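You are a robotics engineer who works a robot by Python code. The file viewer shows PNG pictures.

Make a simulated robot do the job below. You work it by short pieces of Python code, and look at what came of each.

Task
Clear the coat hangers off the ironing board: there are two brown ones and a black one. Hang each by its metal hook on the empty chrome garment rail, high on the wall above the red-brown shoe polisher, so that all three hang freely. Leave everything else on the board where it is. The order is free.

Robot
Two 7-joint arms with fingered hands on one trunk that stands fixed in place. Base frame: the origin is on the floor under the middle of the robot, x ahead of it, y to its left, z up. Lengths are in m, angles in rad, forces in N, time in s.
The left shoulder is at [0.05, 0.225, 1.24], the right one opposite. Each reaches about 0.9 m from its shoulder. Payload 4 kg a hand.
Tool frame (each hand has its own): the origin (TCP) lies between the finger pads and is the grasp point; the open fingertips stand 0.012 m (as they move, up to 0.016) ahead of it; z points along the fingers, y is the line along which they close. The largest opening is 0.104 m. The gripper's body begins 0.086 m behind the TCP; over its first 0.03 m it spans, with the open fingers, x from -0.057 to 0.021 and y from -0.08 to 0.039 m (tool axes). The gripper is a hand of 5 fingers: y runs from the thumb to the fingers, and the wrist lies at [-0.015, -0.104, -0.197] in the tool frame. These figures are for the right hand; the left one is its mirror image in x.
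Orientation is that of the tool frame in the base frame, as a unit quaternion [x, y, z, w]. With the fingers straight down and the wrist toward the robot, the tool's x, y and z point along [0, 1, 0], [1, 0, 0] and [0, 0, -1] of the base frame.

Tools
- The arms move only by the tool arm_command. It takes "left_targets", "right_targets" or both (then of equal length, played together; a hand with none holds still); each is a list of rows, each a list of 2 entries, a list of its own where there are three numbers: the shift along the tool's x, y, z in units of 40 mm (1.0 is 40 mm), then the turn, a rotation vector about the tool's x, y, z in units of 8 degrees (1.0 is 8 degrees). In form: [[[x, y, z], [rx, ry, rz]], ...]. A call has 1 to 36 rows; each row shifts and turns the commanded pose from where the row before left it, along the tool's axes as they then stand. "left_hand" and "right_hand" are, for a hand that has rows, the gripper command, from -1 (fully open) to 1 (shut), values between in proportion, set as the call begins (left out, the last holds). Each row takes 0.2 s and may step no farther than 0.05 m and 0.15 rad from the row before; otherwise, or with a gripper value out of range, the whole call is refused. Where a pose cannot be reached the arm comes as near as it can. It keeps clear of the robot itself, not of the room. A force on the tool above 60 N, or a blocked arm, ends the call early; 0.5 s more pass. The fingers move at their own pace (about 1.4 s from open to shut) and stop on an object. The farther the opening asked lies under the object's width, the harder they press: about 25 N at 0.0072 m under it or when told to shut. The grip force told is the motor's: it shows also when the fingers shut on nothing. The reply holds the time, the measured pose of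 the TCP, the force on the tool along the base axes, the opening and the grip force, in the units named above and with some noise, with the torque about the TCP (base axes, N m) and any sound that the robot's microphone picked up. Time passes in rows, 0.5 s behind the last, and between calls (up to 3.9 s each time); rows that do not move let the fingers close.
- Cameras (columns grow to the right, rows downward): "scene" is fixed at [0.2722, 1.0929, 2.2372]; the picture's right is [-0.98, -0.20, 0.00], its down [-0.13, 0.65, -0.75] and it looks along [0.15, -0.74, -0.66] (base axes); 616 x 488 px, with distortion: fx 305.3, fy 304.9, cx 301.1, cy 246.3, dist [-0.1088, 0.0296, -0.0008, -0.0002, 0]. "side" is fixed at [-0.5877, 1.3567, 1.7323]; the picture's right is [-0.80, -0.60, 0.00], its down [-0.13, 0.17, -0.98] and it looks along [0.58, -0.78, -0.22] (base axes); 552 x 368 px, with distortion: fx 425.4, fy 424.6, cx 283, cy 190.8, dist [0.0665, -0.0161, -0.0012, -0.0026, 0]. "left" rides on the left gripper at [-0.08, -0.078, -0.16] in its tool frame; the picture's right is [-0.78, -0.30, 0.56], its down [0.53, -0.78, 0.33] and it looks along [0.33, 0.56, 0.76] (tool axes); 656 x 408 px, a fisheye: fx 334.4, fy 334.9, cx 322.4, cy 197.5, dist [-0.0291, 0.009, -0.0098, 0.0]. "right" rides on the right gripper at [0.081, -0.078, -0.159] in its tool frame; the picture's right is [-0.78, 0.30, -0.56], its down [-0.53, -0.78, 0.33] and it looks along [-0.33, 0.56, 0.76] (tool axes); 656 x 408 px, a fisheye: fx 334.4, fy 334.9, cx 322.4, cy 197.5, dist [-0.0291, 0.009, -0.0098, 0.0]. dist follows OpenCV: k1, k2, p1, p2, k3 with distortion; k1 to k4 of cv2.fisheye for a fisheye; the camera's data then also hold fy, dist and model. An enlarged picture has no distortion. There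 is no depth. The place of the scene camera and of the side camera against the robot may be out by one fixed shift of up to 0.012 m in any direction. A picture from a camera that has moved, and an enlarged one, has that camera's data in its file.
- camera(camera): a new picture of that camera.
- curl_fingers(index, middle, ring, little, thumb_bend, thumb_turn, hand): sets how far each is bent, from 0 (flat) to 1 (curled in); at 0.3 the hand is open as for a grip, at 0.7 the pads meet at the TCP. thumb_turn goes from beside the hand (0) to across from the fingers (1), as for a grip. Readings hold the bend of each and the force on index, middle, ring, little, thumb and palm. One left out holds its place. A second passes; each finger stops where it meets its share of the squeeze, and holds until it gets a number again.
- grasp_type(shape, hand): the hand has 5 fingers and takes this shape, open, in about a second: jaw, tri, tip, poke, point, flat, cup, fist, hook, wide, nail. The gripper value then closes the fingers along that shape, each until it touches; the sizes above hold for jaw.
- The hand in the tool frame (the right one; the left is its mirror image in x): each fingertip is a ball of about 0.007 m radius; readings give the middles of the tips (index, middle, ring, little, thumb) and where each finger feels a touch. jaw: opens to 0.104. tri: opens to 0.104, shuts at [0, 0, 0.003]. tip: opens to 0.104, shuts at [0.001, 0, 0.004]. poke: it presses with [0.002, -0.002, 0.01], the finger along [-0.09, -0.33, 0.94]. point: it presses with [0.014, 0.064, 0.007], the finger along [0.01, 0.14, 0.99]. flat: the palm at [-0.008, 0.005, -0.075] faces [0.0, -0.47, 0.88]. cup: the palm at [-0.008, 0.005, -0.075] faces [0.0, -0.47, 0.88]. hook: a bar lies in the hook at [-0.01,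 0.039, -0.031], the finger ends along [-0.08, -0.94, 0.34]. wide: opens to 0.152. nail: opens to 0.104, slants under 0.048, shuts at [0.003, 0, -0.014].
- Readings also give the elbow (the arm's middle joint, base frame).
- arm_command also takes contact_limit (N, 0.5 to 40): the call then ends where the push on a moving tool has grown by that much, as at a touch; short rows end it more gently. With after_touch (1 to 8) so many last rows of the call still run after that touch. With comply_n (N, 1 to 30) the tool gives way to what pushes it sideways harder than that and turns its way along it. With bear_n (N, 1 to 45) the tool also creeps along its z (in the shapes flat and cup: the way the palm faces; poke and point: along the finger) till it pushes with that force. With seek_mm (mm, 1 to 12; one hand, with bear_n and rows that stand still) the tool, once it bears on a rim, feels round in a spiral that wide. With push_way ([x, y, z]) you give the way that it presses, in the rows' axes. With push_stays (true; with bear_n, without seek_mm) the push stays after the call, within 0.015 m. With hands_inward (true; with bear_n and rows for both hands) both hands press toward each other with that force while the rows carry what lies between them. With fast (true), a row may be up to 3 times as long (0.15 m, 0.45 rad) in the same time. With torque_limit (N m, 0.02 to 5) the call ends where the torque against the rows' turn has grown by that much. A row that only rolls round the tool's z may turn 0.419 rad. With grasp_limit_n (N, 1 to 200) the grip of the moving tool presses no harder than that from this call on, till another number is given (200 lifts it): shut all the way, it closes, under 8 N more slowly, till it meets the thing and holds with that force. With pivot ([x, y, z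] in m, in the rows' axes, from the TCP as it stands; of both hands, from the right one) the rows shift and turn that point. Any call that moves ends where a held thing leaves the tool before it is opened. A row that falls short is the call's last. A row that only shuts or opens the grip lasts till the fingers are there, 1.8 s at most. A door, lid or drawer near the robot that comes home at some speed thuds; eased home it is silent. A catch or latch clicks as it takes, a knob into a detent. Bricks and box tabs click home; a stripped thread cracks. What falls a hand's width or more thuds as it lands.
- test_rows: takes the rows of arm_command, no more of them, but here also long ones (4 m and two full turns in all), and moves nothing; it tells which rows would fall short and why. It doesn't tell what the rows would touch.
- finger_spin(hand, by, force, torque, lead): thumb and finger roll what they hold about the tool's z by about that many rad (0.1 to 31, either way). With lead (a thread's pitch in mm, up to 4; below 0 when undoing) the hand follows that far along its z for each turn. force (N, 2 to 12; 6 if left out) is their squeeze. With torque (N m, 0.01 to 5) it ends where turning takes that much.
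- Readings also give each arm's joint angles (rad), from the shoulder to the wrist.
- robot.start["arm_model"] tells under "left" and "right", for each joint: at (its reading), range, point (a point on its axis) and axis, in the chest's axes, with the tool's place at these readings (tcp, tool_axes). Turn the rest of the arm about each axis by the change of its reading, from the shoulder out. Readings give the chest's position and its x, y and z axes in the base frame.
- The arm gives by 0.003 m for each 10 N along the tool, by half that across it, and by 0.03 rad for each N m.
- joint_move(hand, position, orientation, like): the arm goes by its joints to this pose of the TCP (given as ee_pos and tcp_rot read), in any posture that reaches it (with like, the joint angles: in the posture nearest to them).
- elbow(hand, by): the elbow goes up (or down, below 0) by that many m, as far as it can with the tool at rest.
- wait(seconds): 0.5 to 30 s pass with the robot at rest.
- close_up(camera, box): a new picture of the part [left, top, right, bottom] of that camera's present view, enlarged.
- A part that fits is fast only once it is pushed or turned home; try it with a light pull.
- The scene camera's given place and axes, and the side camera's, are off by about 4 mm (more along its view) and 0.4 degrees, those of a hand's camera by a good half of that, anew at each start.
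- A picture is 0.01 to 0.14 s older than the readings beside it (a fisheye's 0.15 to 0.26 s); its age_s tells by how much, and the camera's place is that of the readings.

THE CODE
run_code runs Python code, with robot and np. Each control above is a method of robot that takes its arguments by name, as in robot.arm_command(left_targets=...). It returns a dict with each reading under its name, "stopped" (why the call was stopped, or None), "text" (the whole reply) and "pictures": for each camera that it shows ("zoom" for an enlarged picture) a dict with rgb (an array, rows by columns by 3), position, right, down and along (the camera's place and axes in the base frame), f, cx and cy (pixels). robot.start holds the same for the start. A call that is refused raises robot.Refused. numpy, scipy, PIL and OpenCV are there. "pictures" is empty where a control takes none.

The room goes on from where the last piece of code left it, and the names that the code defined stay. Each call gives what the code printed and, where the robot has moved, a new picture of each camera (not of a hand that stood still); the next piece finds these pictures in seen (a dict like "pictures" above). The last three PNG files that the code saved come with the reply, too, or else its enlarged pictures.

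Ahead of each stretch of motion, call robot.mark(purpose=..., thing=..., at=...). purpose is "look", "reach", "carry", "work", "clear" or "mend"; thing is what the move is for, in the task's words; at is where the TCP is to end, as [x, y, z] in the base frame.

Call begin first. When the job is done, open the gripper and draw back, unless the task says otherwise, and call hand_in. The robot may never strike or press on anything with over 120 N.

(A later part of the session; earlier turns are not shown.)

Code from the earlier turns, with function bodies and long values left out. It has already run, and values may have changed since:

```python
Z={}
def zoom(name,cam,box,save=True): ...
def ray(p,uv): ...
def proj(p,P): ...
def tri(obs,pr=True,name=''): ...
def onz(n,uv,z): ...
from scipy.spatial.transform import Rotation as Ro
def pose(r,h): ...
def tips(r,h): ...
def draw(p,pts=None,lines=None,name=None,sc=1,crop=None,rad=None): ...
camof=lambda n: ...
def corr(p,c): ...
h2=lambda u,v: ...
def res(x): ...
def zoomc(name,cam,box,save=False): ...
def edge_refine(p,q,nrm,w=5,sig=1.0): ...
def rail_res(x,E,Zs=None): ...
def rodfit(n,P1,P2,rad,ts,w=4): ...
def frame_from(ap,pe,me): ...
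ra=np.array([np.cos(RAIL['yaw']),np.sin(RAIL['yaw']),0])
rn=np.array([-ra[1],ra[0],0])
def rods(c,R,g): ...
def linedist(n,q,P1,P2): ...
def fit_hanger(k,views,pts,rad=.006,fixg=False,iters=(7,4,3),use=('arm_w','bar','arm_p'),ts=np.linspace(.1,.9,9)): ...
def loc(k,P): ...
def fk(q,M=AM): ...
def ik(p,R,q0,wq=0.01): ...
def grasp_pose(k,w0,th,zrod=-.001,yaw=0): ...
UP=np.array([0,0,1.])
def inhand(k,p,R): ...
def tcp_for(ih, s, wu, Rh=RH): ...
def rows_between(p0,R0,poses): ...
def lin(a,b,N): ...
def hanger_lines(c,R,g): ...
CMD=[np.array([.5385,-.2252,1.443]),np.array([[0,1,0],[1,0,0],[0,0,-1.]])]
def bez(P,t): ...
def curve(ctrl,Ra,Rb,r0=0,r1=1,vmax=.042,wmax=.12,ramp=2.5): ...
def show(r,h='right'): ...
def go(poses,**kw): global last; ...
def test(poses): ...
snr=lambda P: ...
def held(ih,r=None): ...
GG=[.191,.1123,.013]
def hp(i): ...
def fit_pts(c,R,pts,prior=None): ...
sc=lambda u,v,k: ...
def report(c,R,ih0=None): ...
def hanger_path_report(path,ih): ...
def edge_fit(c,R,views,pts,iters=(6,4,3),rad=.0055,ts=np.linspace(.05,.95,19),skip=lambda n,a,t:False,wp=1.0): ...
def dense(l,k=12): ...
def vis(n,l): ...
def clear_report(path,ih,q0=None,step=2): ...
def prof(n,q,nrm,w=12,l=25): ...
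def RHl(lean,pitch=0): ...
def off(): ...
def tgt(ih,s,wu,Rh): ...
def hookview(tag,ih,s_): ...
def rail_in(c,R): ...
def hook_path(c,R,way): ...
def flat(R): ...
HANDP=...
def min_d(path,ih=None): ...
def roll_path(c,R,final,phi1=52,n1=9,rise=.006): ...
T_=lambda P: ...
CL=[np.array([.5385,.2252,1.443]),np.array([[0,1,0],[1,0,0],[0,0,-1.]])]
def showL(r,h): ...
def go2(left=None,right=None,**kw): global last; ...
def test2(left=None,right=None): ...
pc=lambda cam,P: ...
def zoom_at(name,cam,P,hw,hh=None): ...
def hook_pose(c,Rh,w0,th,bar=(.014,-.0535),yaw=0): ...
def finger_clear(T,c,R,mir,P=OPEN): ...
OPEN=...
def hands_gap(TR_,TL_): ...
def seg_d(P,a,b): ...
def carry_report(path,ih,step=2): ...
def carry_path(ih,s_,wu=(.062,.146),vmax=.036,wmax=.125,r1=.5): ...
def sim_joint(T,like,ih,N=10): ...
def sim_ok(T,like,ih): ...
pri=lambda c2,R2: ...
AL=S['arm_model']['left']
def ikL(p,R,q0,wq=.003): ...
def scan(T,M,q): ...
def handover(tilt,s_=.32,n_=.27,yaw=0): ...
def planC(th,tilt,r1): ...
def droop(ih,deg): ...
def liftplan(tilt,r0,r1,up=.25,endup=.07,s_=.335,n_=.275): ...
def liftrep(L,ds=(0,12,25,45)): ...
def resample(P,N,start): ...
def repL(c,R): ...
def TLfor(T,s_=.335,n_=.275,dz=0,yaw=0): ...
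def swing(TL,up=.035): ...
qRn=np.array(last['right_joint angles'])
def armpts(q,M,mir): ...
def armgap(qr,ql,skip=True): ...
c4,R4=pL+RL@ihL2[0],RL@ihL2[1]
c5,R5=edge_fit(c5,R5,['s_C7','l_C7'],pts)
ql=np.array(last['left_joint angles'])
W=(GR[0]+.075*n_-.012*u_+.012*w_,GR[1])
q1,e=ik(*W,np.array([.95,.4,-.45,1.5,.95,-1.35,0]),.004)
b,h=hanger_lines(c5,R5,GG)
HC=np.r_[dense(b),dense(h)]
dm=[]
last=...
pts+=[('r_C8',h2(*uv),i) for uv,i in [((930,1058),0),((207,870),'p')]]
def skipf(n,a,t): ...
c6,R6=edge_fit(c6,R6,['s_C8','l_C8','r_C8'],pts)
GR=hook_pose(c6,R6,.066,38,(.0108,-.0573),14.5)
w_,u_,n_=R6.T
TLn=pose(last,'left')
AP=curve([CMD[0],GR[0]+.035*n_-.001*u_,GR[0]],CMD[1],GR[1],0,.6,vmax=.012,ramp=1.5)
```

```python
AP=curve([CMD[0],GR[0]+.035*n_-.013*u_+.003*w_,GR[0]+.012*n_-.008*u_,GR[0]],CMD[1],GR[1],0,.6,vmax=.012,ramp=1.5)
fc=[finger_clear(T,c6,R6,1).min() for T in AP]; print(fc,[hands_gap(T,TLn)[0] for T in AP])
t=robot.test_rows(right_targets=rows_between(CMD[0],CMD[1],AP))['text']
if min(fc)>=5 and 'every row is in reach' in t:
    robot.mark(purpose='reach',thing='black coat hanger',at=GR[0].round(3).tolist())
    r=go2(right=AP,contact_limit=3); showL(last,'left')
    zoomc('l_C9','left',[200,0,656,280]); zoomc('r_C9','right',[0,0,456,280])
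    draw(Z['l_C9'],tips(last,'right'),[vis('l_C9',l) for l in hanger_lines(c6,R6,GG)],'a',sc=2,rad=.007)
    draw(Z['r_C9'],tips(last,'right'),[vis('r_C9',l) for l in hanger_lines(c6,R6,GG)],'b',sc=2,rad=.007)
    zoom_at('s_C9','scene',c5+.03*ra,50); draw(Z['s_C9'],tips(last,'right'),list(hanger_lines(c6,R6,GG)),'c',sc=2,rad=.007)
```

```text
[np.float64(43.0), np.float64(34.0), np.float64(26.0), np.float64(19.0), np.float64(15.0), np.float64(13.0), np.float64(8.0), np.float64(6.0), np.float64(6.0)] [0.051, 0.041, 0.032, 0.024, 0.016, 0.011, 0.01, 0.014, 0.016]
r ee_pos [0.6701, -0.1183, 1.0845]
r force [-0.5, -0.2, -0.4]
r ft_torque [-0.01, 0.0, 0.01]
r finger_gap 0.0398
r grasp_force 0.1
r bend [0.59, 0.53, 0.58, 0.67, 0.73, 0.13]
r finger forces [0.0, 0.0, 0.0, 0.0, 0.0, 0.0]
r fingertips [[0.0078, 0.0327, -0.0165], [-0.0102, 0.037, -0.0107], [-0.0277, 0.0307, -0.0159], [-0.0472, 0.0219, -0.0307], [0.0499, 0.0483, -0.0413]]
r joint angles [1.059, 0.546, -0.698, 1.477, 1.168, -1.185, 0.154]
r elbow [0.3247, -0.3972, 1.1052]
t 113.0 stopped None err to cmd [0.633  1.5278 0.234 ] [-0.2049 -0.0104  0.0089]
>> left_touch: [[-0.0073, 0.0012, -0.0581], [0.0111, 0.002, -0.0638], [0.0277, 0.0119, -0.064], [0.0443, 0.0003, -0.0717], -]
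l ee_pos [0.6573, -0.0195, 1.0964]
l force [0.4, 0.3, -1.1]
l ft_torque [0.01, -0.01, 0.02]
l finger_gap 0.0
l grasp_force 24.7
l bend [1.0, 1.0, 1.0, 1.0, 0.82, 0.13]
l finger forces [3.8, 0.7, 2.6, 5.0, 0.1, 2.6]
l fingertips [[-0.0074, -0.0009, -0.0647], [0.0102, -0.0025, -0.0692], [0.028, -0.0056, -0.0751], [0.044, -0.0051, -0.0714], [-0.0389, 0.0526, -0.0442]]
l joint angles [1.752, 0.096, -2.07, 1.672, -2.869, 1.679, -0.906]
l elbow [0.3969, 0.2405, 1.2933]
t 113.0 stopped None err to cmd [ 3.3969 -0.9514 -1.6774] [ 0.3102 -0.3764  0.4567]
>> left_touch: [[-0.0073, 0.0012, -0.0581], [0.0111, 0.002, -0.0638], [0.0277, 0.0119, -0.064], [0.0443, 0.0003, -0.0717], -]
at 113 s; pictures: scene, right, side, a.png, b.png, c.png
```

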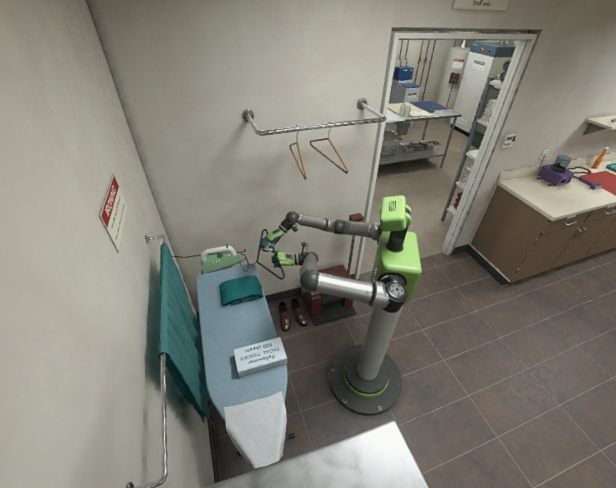

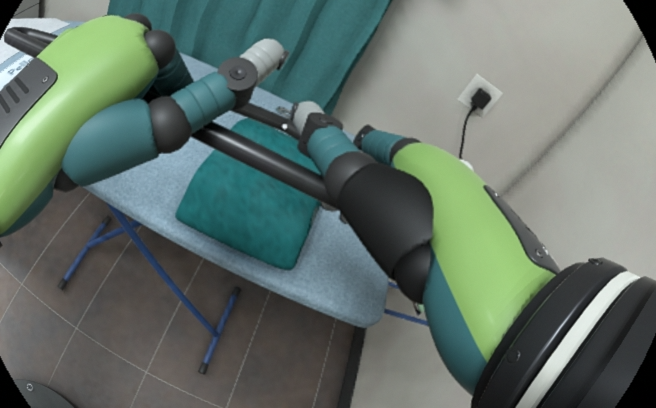

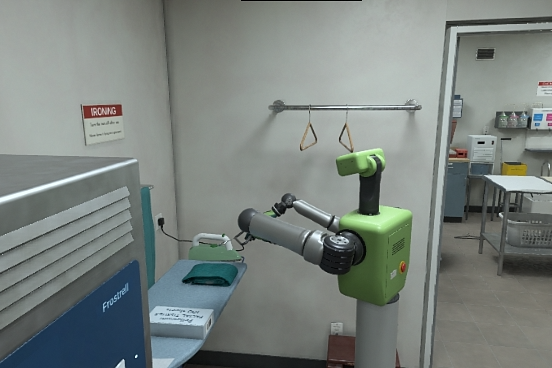

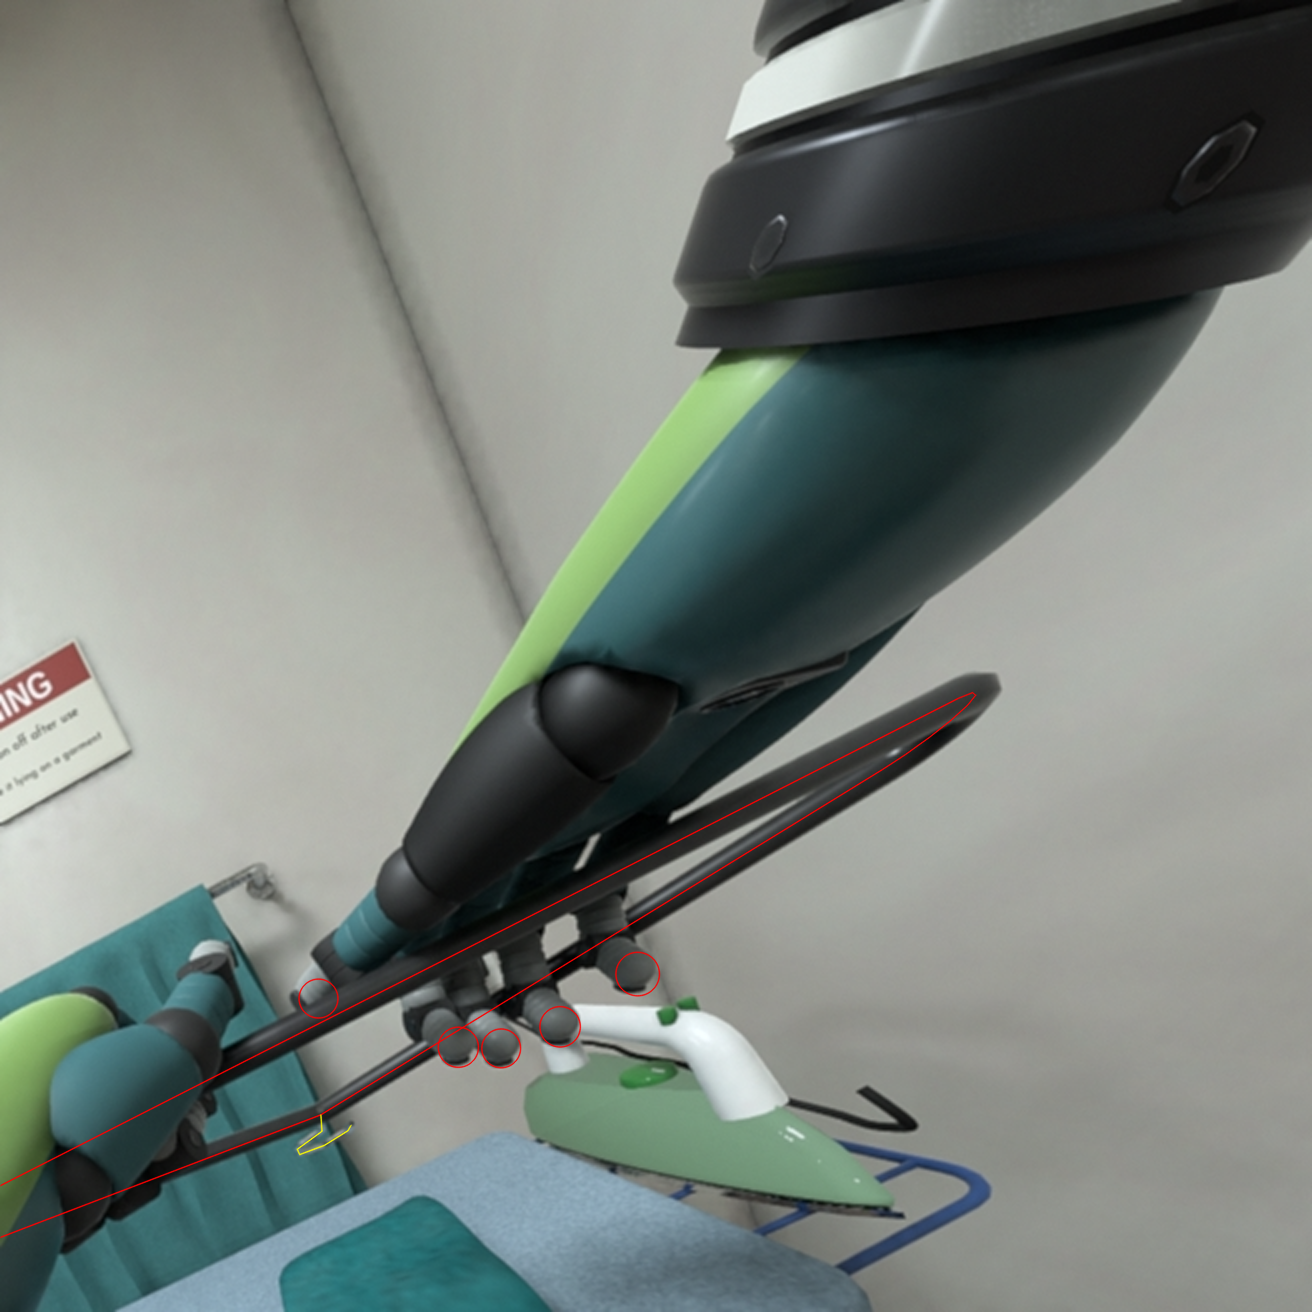

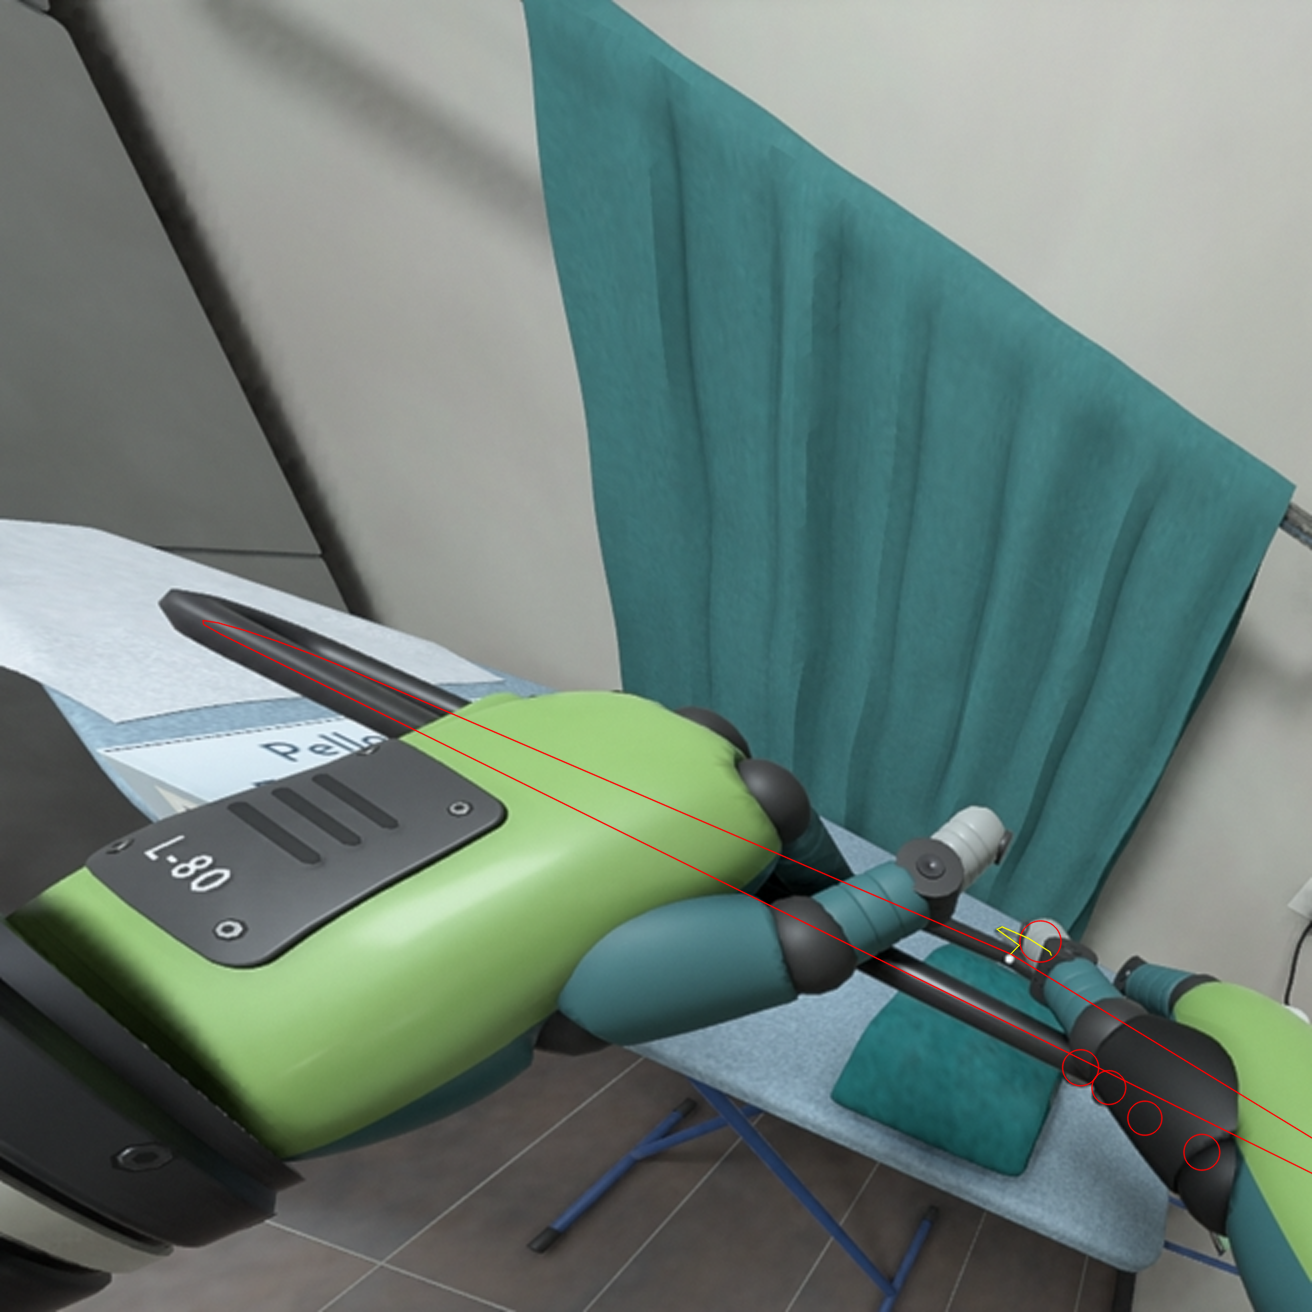

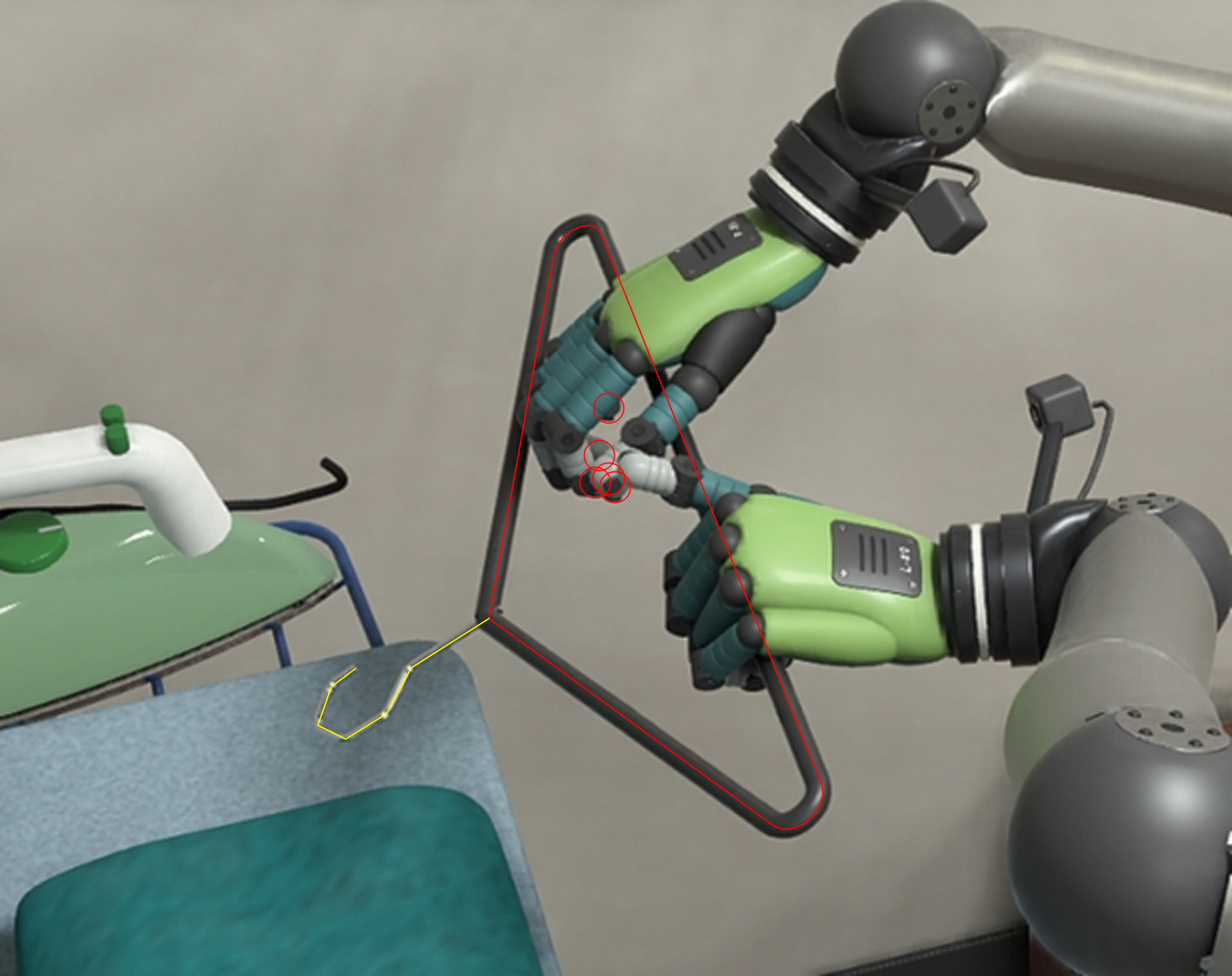

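```python
robot.mark(purpose='reach',thing='black coat hanger',at=GR[0].round(3).tolist())
r=go2(right=[tuple(CMD)]*12,right_hand=1); showL(last,'left')
zoomc('l_C10','left',[200,0,656,280]); zoomc('r_C10','right',[0,0,456,280])
draw(Z['l_C10'],tips(last,'right'),[vis('l_C10',l) for l in hanger_lines(c6,R6,GG)],'a',sc=2,rad=.007)
zoom_at('s_C10','scene',c5+.03*ra,50); draw(Z['s_C10'],tips(last,'right'),list(hanger_lines(c6,R6,GG)),'c',sc=2,rad=.007)
```

```text
r ee_pos [0.6701, -0.1182, 1.0841]
r force [-1.9, 0.2, 0.1]
r ft_torque [-0.13, -0.15, 0.15]
r finger_gap 0.0002
r grasp_force 25.4
r bend [1.0, 1.0, 1.0, 0.98, 0.82, 0.13]
r finger forces [1.0, 4.5, 2.3, 2.9, 0.4, 5.3]
r fingertips [[0.0079, -0.0016, -0.0592], [-0.01, -0.001, -0.0588], [-0.0267, -0.0015, -0.0628], [-0.0441, -0.0022, -0.0655], [0.0392, 0.0531, -0.0441]]
r joint angles [1.058, 0.546, -0.698, 1.478, 1.168, -1.185, 0.147]
r elbow [0.3247, -0.3972, 1.1052]
t 116.7 stopped None err to cmd [ 0.633   1.6278 -0.166 ] [-0.2324 -0.3279  0.3746]
>> left_touch: [[-0.0064, 0.0028, -0.0586], [0.0105, 0.0019, -0.0645], [0.0269, 0.0108, -0.0643], [0.0448, 0.0002, -0.0718], -]
>> right_touch: [[0.0067, 0.0035, -0.0565], [-0.0103, 0.0037, -0.0615], [-0.0268, 0.0034, -0.0649], [-0.0483, 0.0133, -0.0737], [0.0309, 0.013, -0.056]]
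l ee_pos [0.6574, -0.0195, 1.0965]
l force [0.4, -0.5, 0.6]
l ft_torque [-0.01, 0.13, -0.05]
l finger_gap 0.0
l grasp_force 24.6
l bend [1.0, 1.0, 1.0, 1.0, 0.82, 0.13]
l finger forces [3.0, 0.8, 2.6, 5.2, 0.1, 2.1]
l fingertips [[-0.0074, -0.0009, -0.0647], [0.0102, -0.0025, -0.0692], [0.028, -0.0056, -0.0751], [0.0441, -0.0035, -0.0715], [-0.0389, 0.0526, -0.0442]]
l joint angles [1.754, 0.098, -2.068, 1.672, -2.868, 1.676, -0.908]
l elbow [0.396, 0.2411, 1.2951]
t 116.7 stopped None err to cmd [ 3.4969 -0.9514 -1.5774] [ 0.2763 -0.1062  0.248 ]
>> left_touch: [[-0.0064, 0.0028, -0.0586], [0.0105, 0.0019, -0.0645], [0.0269, 0.0108, -0.0643], [0.0448, 0.0002, -0.0718], -]
>> right_touch: [[0.0067, 0.0035, -0.0565], [-0.0103, 0.0037, -0.0615], [-0.0268, 0.0034, -0.0649], [-0.0483, 0.0133, -0.0737], [0.0309, 0.013, -0.056]]
at 117 s; pictures: scene, right, side, a.png, c.png
```

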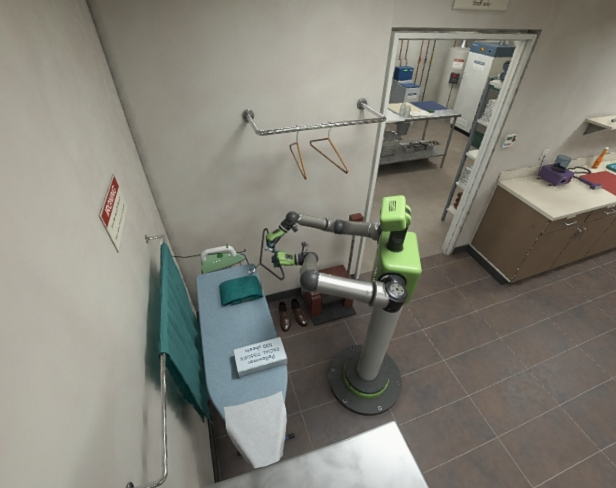

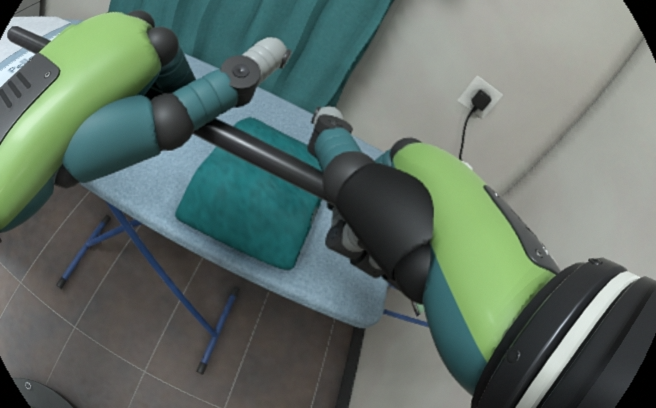

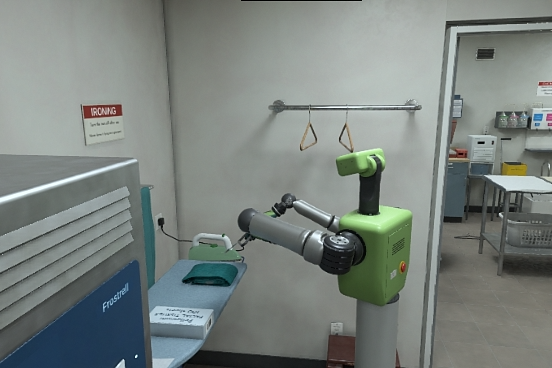

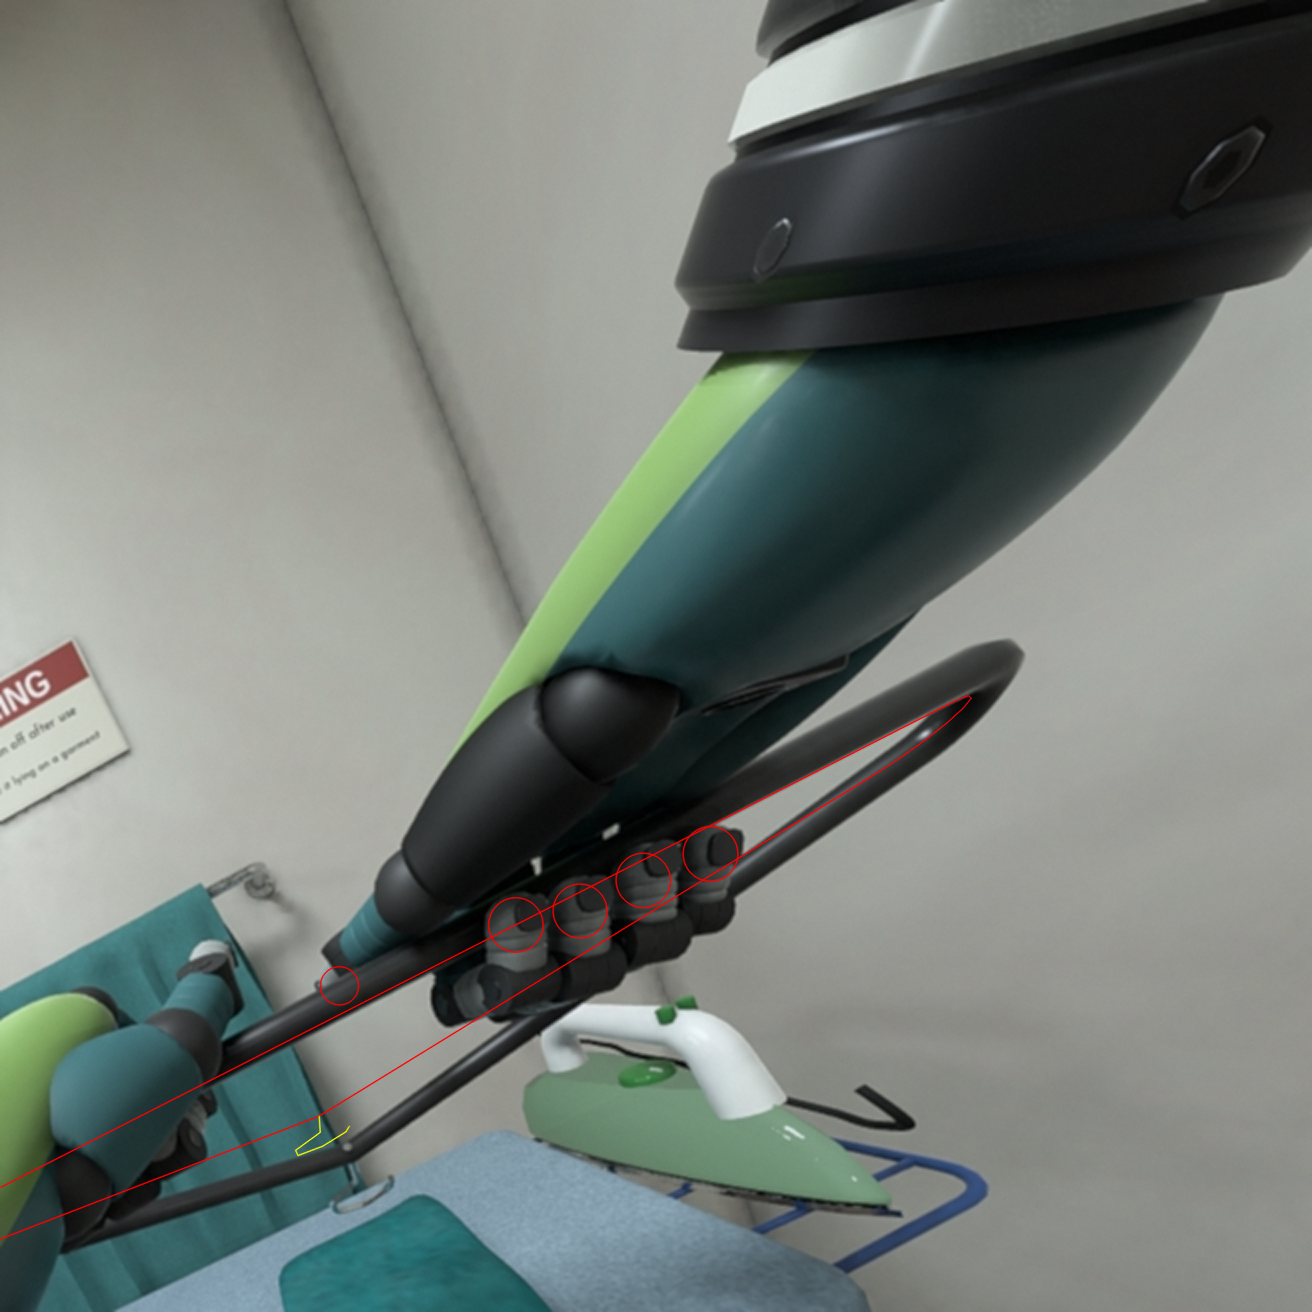

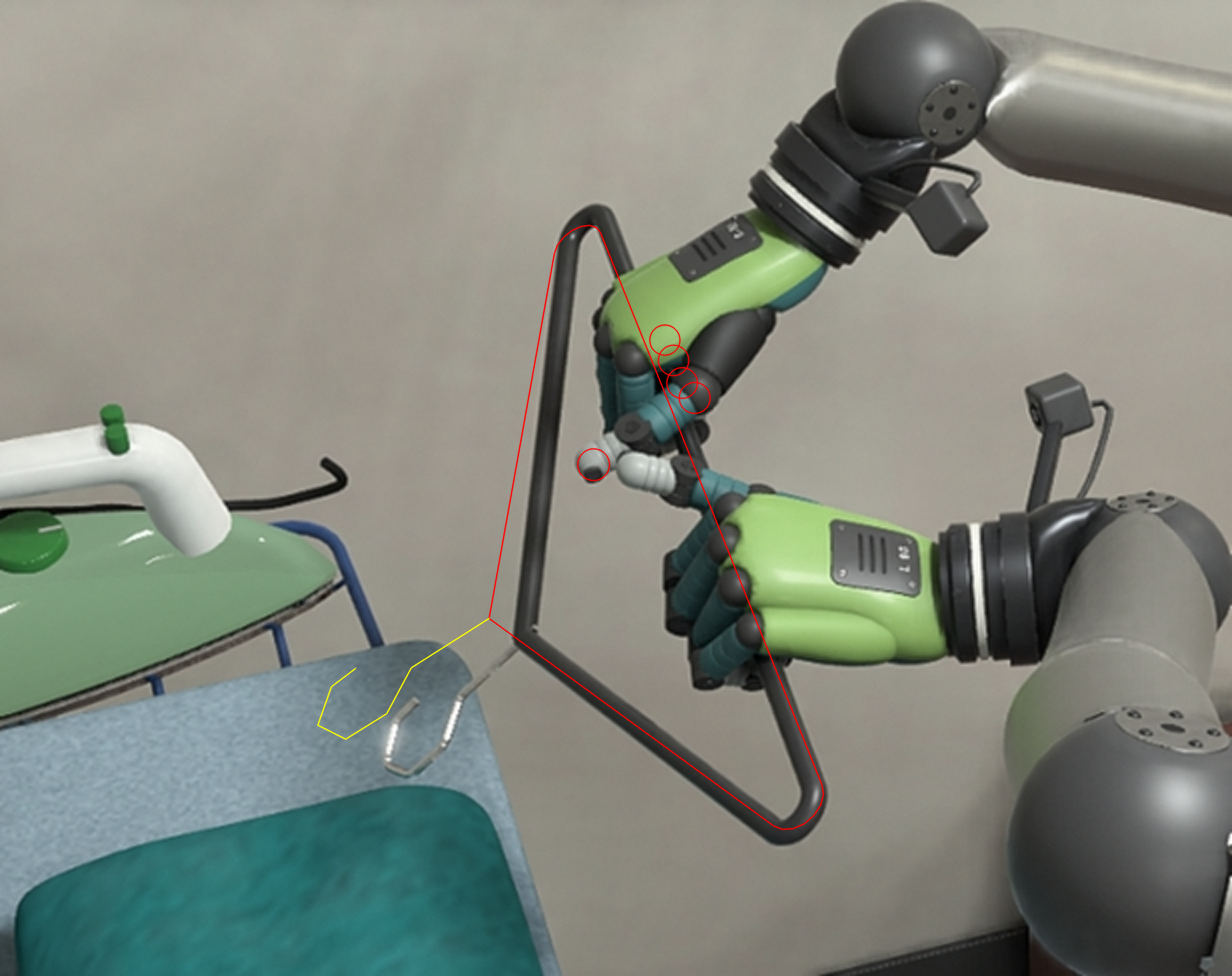

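```python
pts=[('s_C10',h2(*uv),i) for uv,i in [((524,641),0),((461,700),1),((444,746),2),((410,772),3),((388,765),4),((394,722),5),((417,700),6),((800,827),'p'),((594,216),'m')]]
pts+=[('l_C10',h2(*uv),i) for uv,i in [((350,1153),0),((1003,660),'m')]]
c7,R7=fit_pts(c6,R6@Ro.from_rotvec([-.2,0,0]).as_matrix(),pts)
c7,R7=edge_fit(c7,R7,['s_C10','l_C10'],pts)
def repR(c,R):
    p,Rt=pose(last,'right'); ih=(Rt.T@(c-p),Rt.T@R); u=ih[1][:,1]
    t=-ih[0][0]/ih[1][0,0]
    print('R: bar middle snr',snr(c),'axes',(R.T@np.c_[ra,rn,UP]).round(3).tolist(),'T',np.degrees(np.arctan2(-R[2,1],R[:,1]@ra)).round(1),'th',np.degrees(np.arctan2(u[2],u[1])).round(1),'bar at x=0',(ih[0]+t*ih[1][:,0]).round(4),'w',round(t,4),'w axis',ih[1][:,0].round(3),'hook',snr(hanger_lines(c,R,GG)[1][4]))
    return ih
_=repL(c7,R7); ihR=repR(c7,R7)
TRn=pose(last,'right'); qRn=np.array(last['right_joint angles']); ql0=np.array(last['left_joint angles'])
p0,R0=CL
def leftout(end,rot):
    Re=Ro.from_rotvec(rot).as_matrix()@R0
    return [(p0,R0)]*5+curve([p0,p0+.04*UP-.012*ra+.012*rn,p0+.07*UP-.015*ra+.06*rn,p0+end+.03*UP-.08*rn,p0+end],R0,Re,.25,1,vmax=.034,ramp=4)
OUT=leftout(.40*rn-.04*ra+.04*UP,rn*np.radians(20))
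test2(left=OUT)
PALM=np.array([[x,y,z] for x in(-.045,-.02,.01) for y,z in((.025,-.075),(0,-.09),(-.025,-.105))])
q=ql0.copy()
for T in OUT[4:]:
    q,e=ikL(*T,q); J=fk(q,AL)[2]
    print(snr(T[0])[0].round(3),[finger_clear(T,c7,R7@Ro.from_rotvec([-np.radians(d),0,0]).as_matrix(),-1).min() for d in(0,25,45)],finger_clear(T,c7,R7,-1,PALM).min(),hands_gap(TRn,T),q.round(2),round(e,3),'elb',J[3].round(2),'wr',J[5].round(2))
print(OUT[-1][0])
```

```text
pt rms 1.03
edges 207 med 0.45
bar middle snr [[0.3223 0.2758 1.145 ]] axes [[-0.014, -1.0, 0.009], [0.76, -0.016, -0.649], [0.649, -0.002, 0.761]] T 40.5 th 89.2 bar at x=0 [ 0.      0.0102 -0.0631] w -0.0602 w axis [-0.956  0.049  0.288] hook [[0.4771 0.2726 1.0129]]
R: bar middle snr [[0.3223 0.2758 1.145 ]] axes [[-0.014, -1.0, 0.009], [0.76, -0.016, -0.649], [0.649, -0.002, 0.761]] T 40.5 th 51.0 bar at x=0 [ 0.      0.0095 -0.0628] w 0.0663 w axis [-0.966 -0.023 -0.259] hook [[0.4771 0.2726 1.0129]]
22 ['left hand would fall short: row 16, 17, 18, 19, 20, 21 (row 16: joint 4 at its end (1 is at the shoulder); short by 0.004 m and 0.0 rad; no clear posture reaches the last pose from here; it does with the tool turned by [-0.157, 0.489, -0.122] rad about the base axes)']
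[0.358 0.32  1.098] [np.float64(10.0), np.float64(10.0), np.float64(10.0)] 4.0 (0.019, 1, 0) [ 1.77  0.1  -2.08  1.69 -2.85  1.67 -0.89] 0.0 elb [0.4  0.24 1.3 ] wr [ 0.44 -0.05  1.14]
[0.357 0.321 1.102] [np.float64(13.0), np.float64(13.0), np.float64(13.0)] 7.0 (0.022, 1, 0) [ 1.78  0.1  -2.08  1.7  -2.85  1.68 -0.89] 0.0 elb [0.39 0.24 1.3 ] wr [ 0.44 -0.05  1.15]
[0.354 0.327 1.113] [np.float64(23.0), np.float64(23.0), np.float64(23.0)] 16.0 (0.033, 1, 0) [ 1.8   0.12 -2.07  1.73 -2.84  1.69 -0.9 ] 0.0 elb [0.39 0.25 1.31] wr [ 0.43 -0.04  1.16]
[0.35  0.342 1.126] [np.float64(25.0), np.float64(25.0), np.float64(25.0)] 29.0 (0.047, 4, 4) [ 1.83  0.16 -2.06  1.8  -2.82  1.71 -0.91] 0.0 elb [0.39 0.26 1.32] wr [ 0.42 -0.03  1.17]
[0.346 0.368 1.139] [np.float64(27.0), np.float64(27.0), np.float64(27.0)] 42.0 (0.061, 4, 4) [ 1.87  0.22 -2.05  1.9  -2.81  1.74 -0.91] 0.0 elb [0.38 0.28 1.33] wr [ 0.4  -0.01  1.19]
[0.342 0.4   1.147] [np.float64(30.0), np.float64(30.0), np.float64(30.0)] 51.0 (0.084, 4, 4) [ 1.91  0.31 -2.04  2.01 -2.79  1.75 -0.9 ] 0.0 elb [0.37 0.31 1.34] wr [0.39 0.02 1.2 ]
[0.339 0.431 1.152] [np.float64(33.0), np.float64(34.0), np.float64(34.0)] 62.0 (0.111, 4, 4) [ 1.94  0.39 -2.04  2.12 -2.77  1.75 -0.9 ] 0.0 elb [0.36 0.34 1.35] wr [0.37 0.04 1.21]
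[0.336 0.463 1.155] [np.float64(41.0), np.float64(41.0), np.float64(41.0)] 74.0 (0.14, 4, 4) [ 1.97  0.49 -2.04  2.21 -2.75  1.74 -0.91] 0.0 elb [0.35 0.37 1.35] wr [0.35 0.07 1.22]
[0.333 0.495 1.157] [np.float64(45.0), np.float64(46.0), np.float64(46.0)] 85.0 (0.17, 4, 4) [ 2.    0.59 -2.04  2.3  -2.73  1.72 -0.92] 0.0 elb [0.33 0.4  1.36] wr [0.34 0.1  1.23]
[0.33  0.526 1.158] [np.float64(60.0), np.float64(61.0), np.float64(62.0)] 101.0 (0.201, 4, 4) [ 2.03  0.69 -2.05  2.38 -2.71  1.69 -0.94] 0.0 elb [0.31 0.44 1.36] wr [0.32 0.13 1.24]
[0.328 0.558 1.158] [np.float64(82.0), np.float64(84.0), np.float64(85.0)] 122.0 (0.233, 4, 4) [ 2.06  0.81 -2.06  2.46 -2.7   1.65 -0.97] 0.0 elb [0.28 0.47 1.35] wr [0.31 0.15 1.25]
[0.325 0.591 1.157] [np.float64(107.0), np.float64(107.0), np.float64(108.0)] 146.0 (0.265, 4, 4) [ 2.11  0.93 -2.08  2.5  -2.67  1.59 -1.02] 0.024 elb [0.25 0.49 1.35] wr [0.3  0.18 1.26]
[0.323 0.623 1.155] [np.float64(128.0), np.float64(129.0), np.float64(129.0)] 172.0 (0.296, 4, 4) [ 2.23  1.02 -2.16  2.5  -2.57  1.48 -1.09] 0.099 elb [0.21 0.52 1.35] wr [0.3  0.21 1.27]
[0.321 0.655 1.152] [np.float64(152.0), np.float64(153.0), np.float64(153.0)] 199.0 (0.328, 4, 4) [ 2.5   1.1  -2.42  2.5  -2.49  1.31 -1.14] 0.157 elb [0.16 0.53 1.37] wr [0.3  0.24 1.28]
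[0.319 0.684 1.147] [np.float64(174.0), np.float64(175.0), np.float64(176.0)] 223.0 (0.356, 4, 4) [ 2.66  1.26 -2.56  2.5  -2.43  1.21 -1.31] 0.193 elb [0.12 0.56 1.34] wr [0.29 0.28 1.29]
[0.319 0.704 1.143] [np.float64(191.0), np.float64(192.0), np.float64(192.0)] 240.0 (0.376, 4, 4) [ 2.7   1.45 -2.56  2.5  -2.4   1.2  -1.51] 0.21 elb [0.09 0.57 1.28] wr [0.28 0.31 1.28]
[0.318 0.716 1.139] [np.float64(201.0), np.float64(202.0), np.float64(202.0)] 251.0 (0.388, 4, 4) [ 2.73  1.57 -2.56  2.5  -2.38  1.2  -1.64] 0.218 elb [0.07 0.58 1.24] wr [0.28 0.32 1.28]
[0.318 0.72  1.138] [np.float64(204.0), np.float64(205.0), np.float64(205.0)] 254.0 (0.392, 4, 4) [ 2.74  1.62 -2.56  2.5  -2.38  1.21 -1.68] 0.22 elb [0.06 0.58 1.23] wr [0.28 0.33 1.28]
[0.425  0.3119 1.1381]
at 117 s; pictures: scene, side
```

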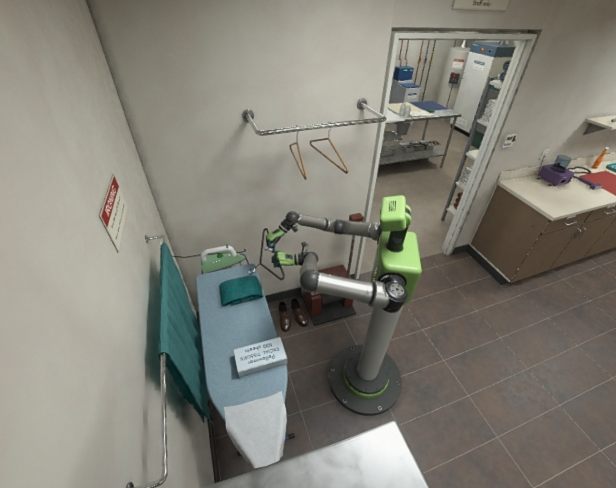

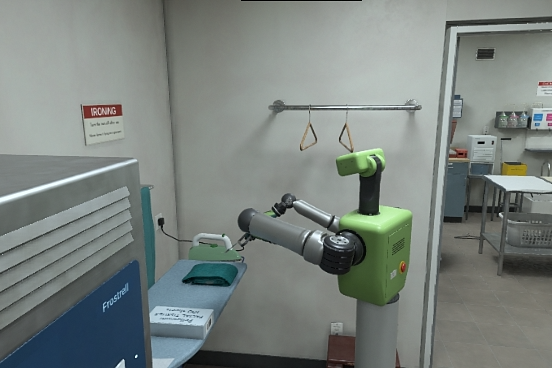

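```python
OUT=leftout(.36*rn+.07*ra+.03*UP,rn*np.radians(20)-UP*np.radians(10))
test2(left=OUT)
q=ql0.copy()
for T in OUT[4:]:
    q,e=ikL(*T,q); J=fk(q,AL)[2]
    print(snr(T[0])[0].round(3),[float(finger_clear(T,c7,R7@Ro.from_rotvec([-np.radians(d),0,0]).as_matrix(),-1).min()) for d in(0,25,45)],finger_clear(T,c7,R7,-1,PALM).min(),hands_gap(TRn,T),q.round(2),round(e,3),'elb',J[3].round(2),'wr',J[5].round(2))
print(OUT[-1][0])
```

```text
21 ['every row is in reach']
[0.358 0.32  1.098] [10.0, 10.0, 10.0] 4.0 (0.019, 1, 0) [ 1.77  0.1  -2.08  1.69 -2.85  1.67 -0.89] 0.0 elb [0.4  0.24 1.3 ] wr [ 0.44 -0.05  1.14]
[0.357 0.321 1.102] [13.0, 13.0, 13.0] 7.0 (0.022, 1, 0) [ 1.78  0.1  -2.08  1.7  -2.85  1.68 -0.89] 0.0 elb [0.39 0.24 1.3 ] wr [ 0.44 -0.05  1.15]
[0.354 0.327 1.113] [23.0, 23.0, 23.0] 16.0 (0.034, 1, 0) [ 1.8   0.12 -2.07  1.73 -2.84  1.69 -0.9 ] 0.0 elb [0.39 0.25 1.31] wr [ 0.43 -0.04  1.16]
[0.353 0.342 1.127] [28.0, 28.0, 28.0] 28.0 (0.045, 4, 4) [ 1.83  0.16 -2.06  1.8  -2.82  1.7  -0.91] 0.0 elb [0.39 0.26 1.32] wr [ 0.42 -0.03  1.17]
[0.356 0.369 1.139] [36.0, 36.0, 36.0] 38.0 (0.057, 4, 4) [ 1.87  0.24 -2.06  1.89 -2.82  1.71 -0.91] 0.0 elb [0.38 0.29 1.33] wr [ 0.41 -0.    1.19]
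[0.362 0.4   1.147] [45.0, 46.0, 46.0] 44.0 (0.08, 4, 4) [ 1.91  0.34 -2.06  1.99 -2.82  1.67 -0.92] 0.0 elb [0.37 0.33 1.34] wr [0.4  0.03 1.2 ]
[0.37  0.431 1.151] [52.0, 57.0, 57.0] 55.0 (0.11, 4, 4) [ 1.95  0.46 -2.07  2.07 -2.81  1.61 -0.93] 0.0 elb [0.35 0.36 1.35] wr [0.4  0.07 1.21]
[0.378 0.461 1.153] [61.0, 61.0, 61.0] 65.0 (0.142, 4, 4) [ 1.98  0.58 -2.09  2.14 -2.81  1.53 -0.95] 0.0 elb [0.33 0.4  1.35] wr [0.39 0.1  1.22]
[0.386 0.492 1.153] [66.0, 66.0, 66.0] 78.0 (0.176, 4, 4) [ 2.02  0.7  -2.11  2.19 -2.81  1.43 -0.99] 0.0 elb [0.31 0.44 1.35] wr [0.39 0.14 1.23]
[0.395 0.522 1.152] [79.0, 80.0, 80.0] 98.0 (0.21, 4, 4) [ 2.05  0.83 -2.13  2.23 -2.81  1.33 -1.03] 0.0 elb [0.28 0.47 1.35] wr [0.38 0.18 1.24]
[0.403 0.553 1.151] [98.0, 100.0, 100.0] 121.0 (0.245, 4, 4) [ 2.09  0.95 -2.16  2.26 -2.8   1.22 -1.1 ] 0.0 elb [0.24 0.5  1.34] wr [0.38 0.21 1.24]
[0.411 0.584 1.148] [122.0, 124.0, 125.0] 148.0 (0.28, 4, 4) [ 2.12  1.08 -2.18  2.27 -2.78  1.11 -1.18] 0.0 elb [0.21 0.53 1.32] wr [0.37 0.25 1.25]
[0.419 0.616 1.143] [145.0, 149.0, 150.0] 176.0 (0.315, 4, 4) [ 2.16  1.21 -2.21  2.28 -2.74  1.01 -1.28] 0.0 elb [0.17 0.55 1.31] wr [0.37 0.29 1.25]
[0.424 0.644 1.138] [165.0, 169.0, 171.0] 200.0 (0.344, 0, 0) [ 2.19  1.32 -2.23  2.27 -2.71  0.93 -1.38] 0.0 elb [0.14 0.56 1.29] wr [0.36 0.32 1.25]
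[0.427 0.664 1.133] [180.0, 183.0, 185.0] 217.0 (0.363, 0, 0) [ 2.21  1.4  -2.25  2.27 -2.68  0.87 -1.46] 0.0 elb [0.12 0.57 1.28] wr [0.35 0.34 1.24]
[0.428 0.676 1.13 ] [188.0, 192.0, 194.0] 227.0 (0.374, 0, 0) [ 2.21  1.44 -2.25  2.27 -2.67  0.85 -1.51] 0.0 elb [0.11 0.57 1.27] wr [0.35 0.35 1.24]
[0.428 0.68  1.128] [191.0, 194.0, 196.0] 230.0 (0.378, 0, 0) [ 2.21  1.46 -2.25  2.27 -2.67  0.84 -1.52] 0.0 elb [0.1  0.57 1.26] wr [0.35 0.35 1.24]
[0.5406 0.3303 1.1281]
at 117 s; pictures: scene, side
```

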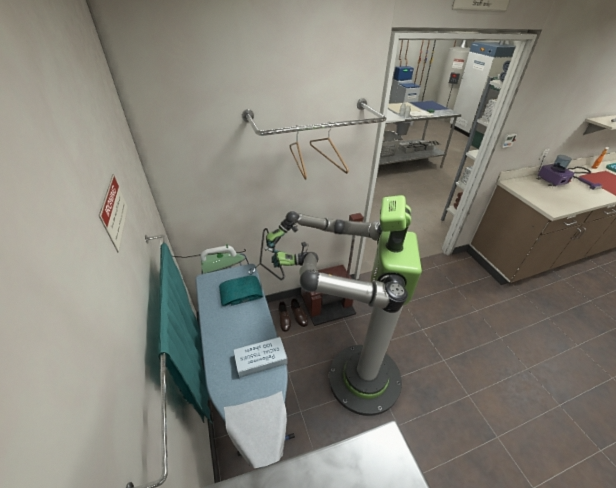

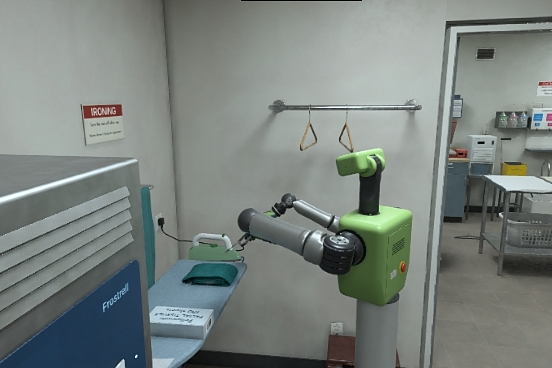

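```python
robot.mark(purpose='clear',thing='black coat hanger',at=OUT[-1][0].round(3).tolist())
r=go2(left=[OUT[0]]+OUT,left_hand=-1); showL(last,'right')
c8,R8,_=held(ihR)
zoomc('r_C11','right',[0,0,456,280]); draw(Z['r_C11'],None,[vis('r_C11',l) for l in hanger_lines(c8,R8,GG)],'a',sc=2)
zoom_at('d_C11','side',c8,50); draw(Z['d_C11'],None,list(hanger_lines(c8,R8,GG)),'b',sc=2)
zoom_at('s_C11','scene',c8+.03*ra,50); draw(Z['s_C11'],None,list(hanger_lines(c8,R8,GG)),'c',sc=2)
```

```text
l ee_pos [0.5408, 0.3311, 1.1275]
l force [-0.4, -0.8, 0.4]
l ft_torque [-0.01, 0.03, 0.03]
l finger_gap 0.0399
l grasp_force 0.1
l bend [0.59, 0.53, 0.58, 0.68, 0.74, 0.13]
l finger forces [0.0, 0.0, 0.1, 0.0, 0.0, 0.1]
l fingertips [[-0.0087, 0.0328, -0.017], [0.01, 0.0367, -0.01], [0.027, 0.0312, -0.0155], [0.0468, 0.021, -0.0298], [-0.0485, 0.0489, -0.0409]]
l joint angles [2.093, 1.464, -2.129, 2.278, -2.674, 0.86, -1.534]
l elbow [0.1002, 0.5709, 1.2567]
t 122.1 stopped None err to cmd [ 0.205   0.8489 -0.5774] [ 0.4878 -0.2712  0.3179]
>> right_touch: [[0.0099, 0.0126, -0.0557], [-0.0106, 0.0023, -0.0646], [-0.0279, 0.0124, -0.0639], [-0.0442, 0.0023, -0.0691], -]
r ee_pos [0.6702, -0.1182, 1.0842]
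r force [0.7, 0.3, 0.3]
r ft_torque [-0.06, 0.02, 0.02]
r finger_gap 0.0002
r grasp_force 17.4
r bend [1.0, 1.0, 1.0, 0.99, 0.82, 0.13]
r finger forces [2.9, 0.7, 1.9, 2.9, 0.1, 2.1]
r fingertips [[0.0086, -0.0009, -0.0659], [-0.0097, -0.003, -0.068], [-0.0287, -0.005, -0.0729], [-0.0438, -0.0025, -0.0659], [0.0392, 0.0531, -0.0441]]
r joint angles [1.059, 0.545, -0.698, 1.477, 1.168, -1.185, 0.154]
r elbow [0.3247, -0.3972, 1.1052]
t 122.1 stopped None err to cmd [ 0.733   1.6278 -0.066 ] [-0.2049 -0.0104  0.0089]
>> right_touch: [[0.0099, 0.0126, -0.0557], [-0.0106, 0.0023, -0.0646], [-0.0279, 0.0124, -0.0639], [-0.0442, 0.0023, -0.0691], -]
at 122 s; pictures: scene, left, side, a.png, b.png, c.png
```

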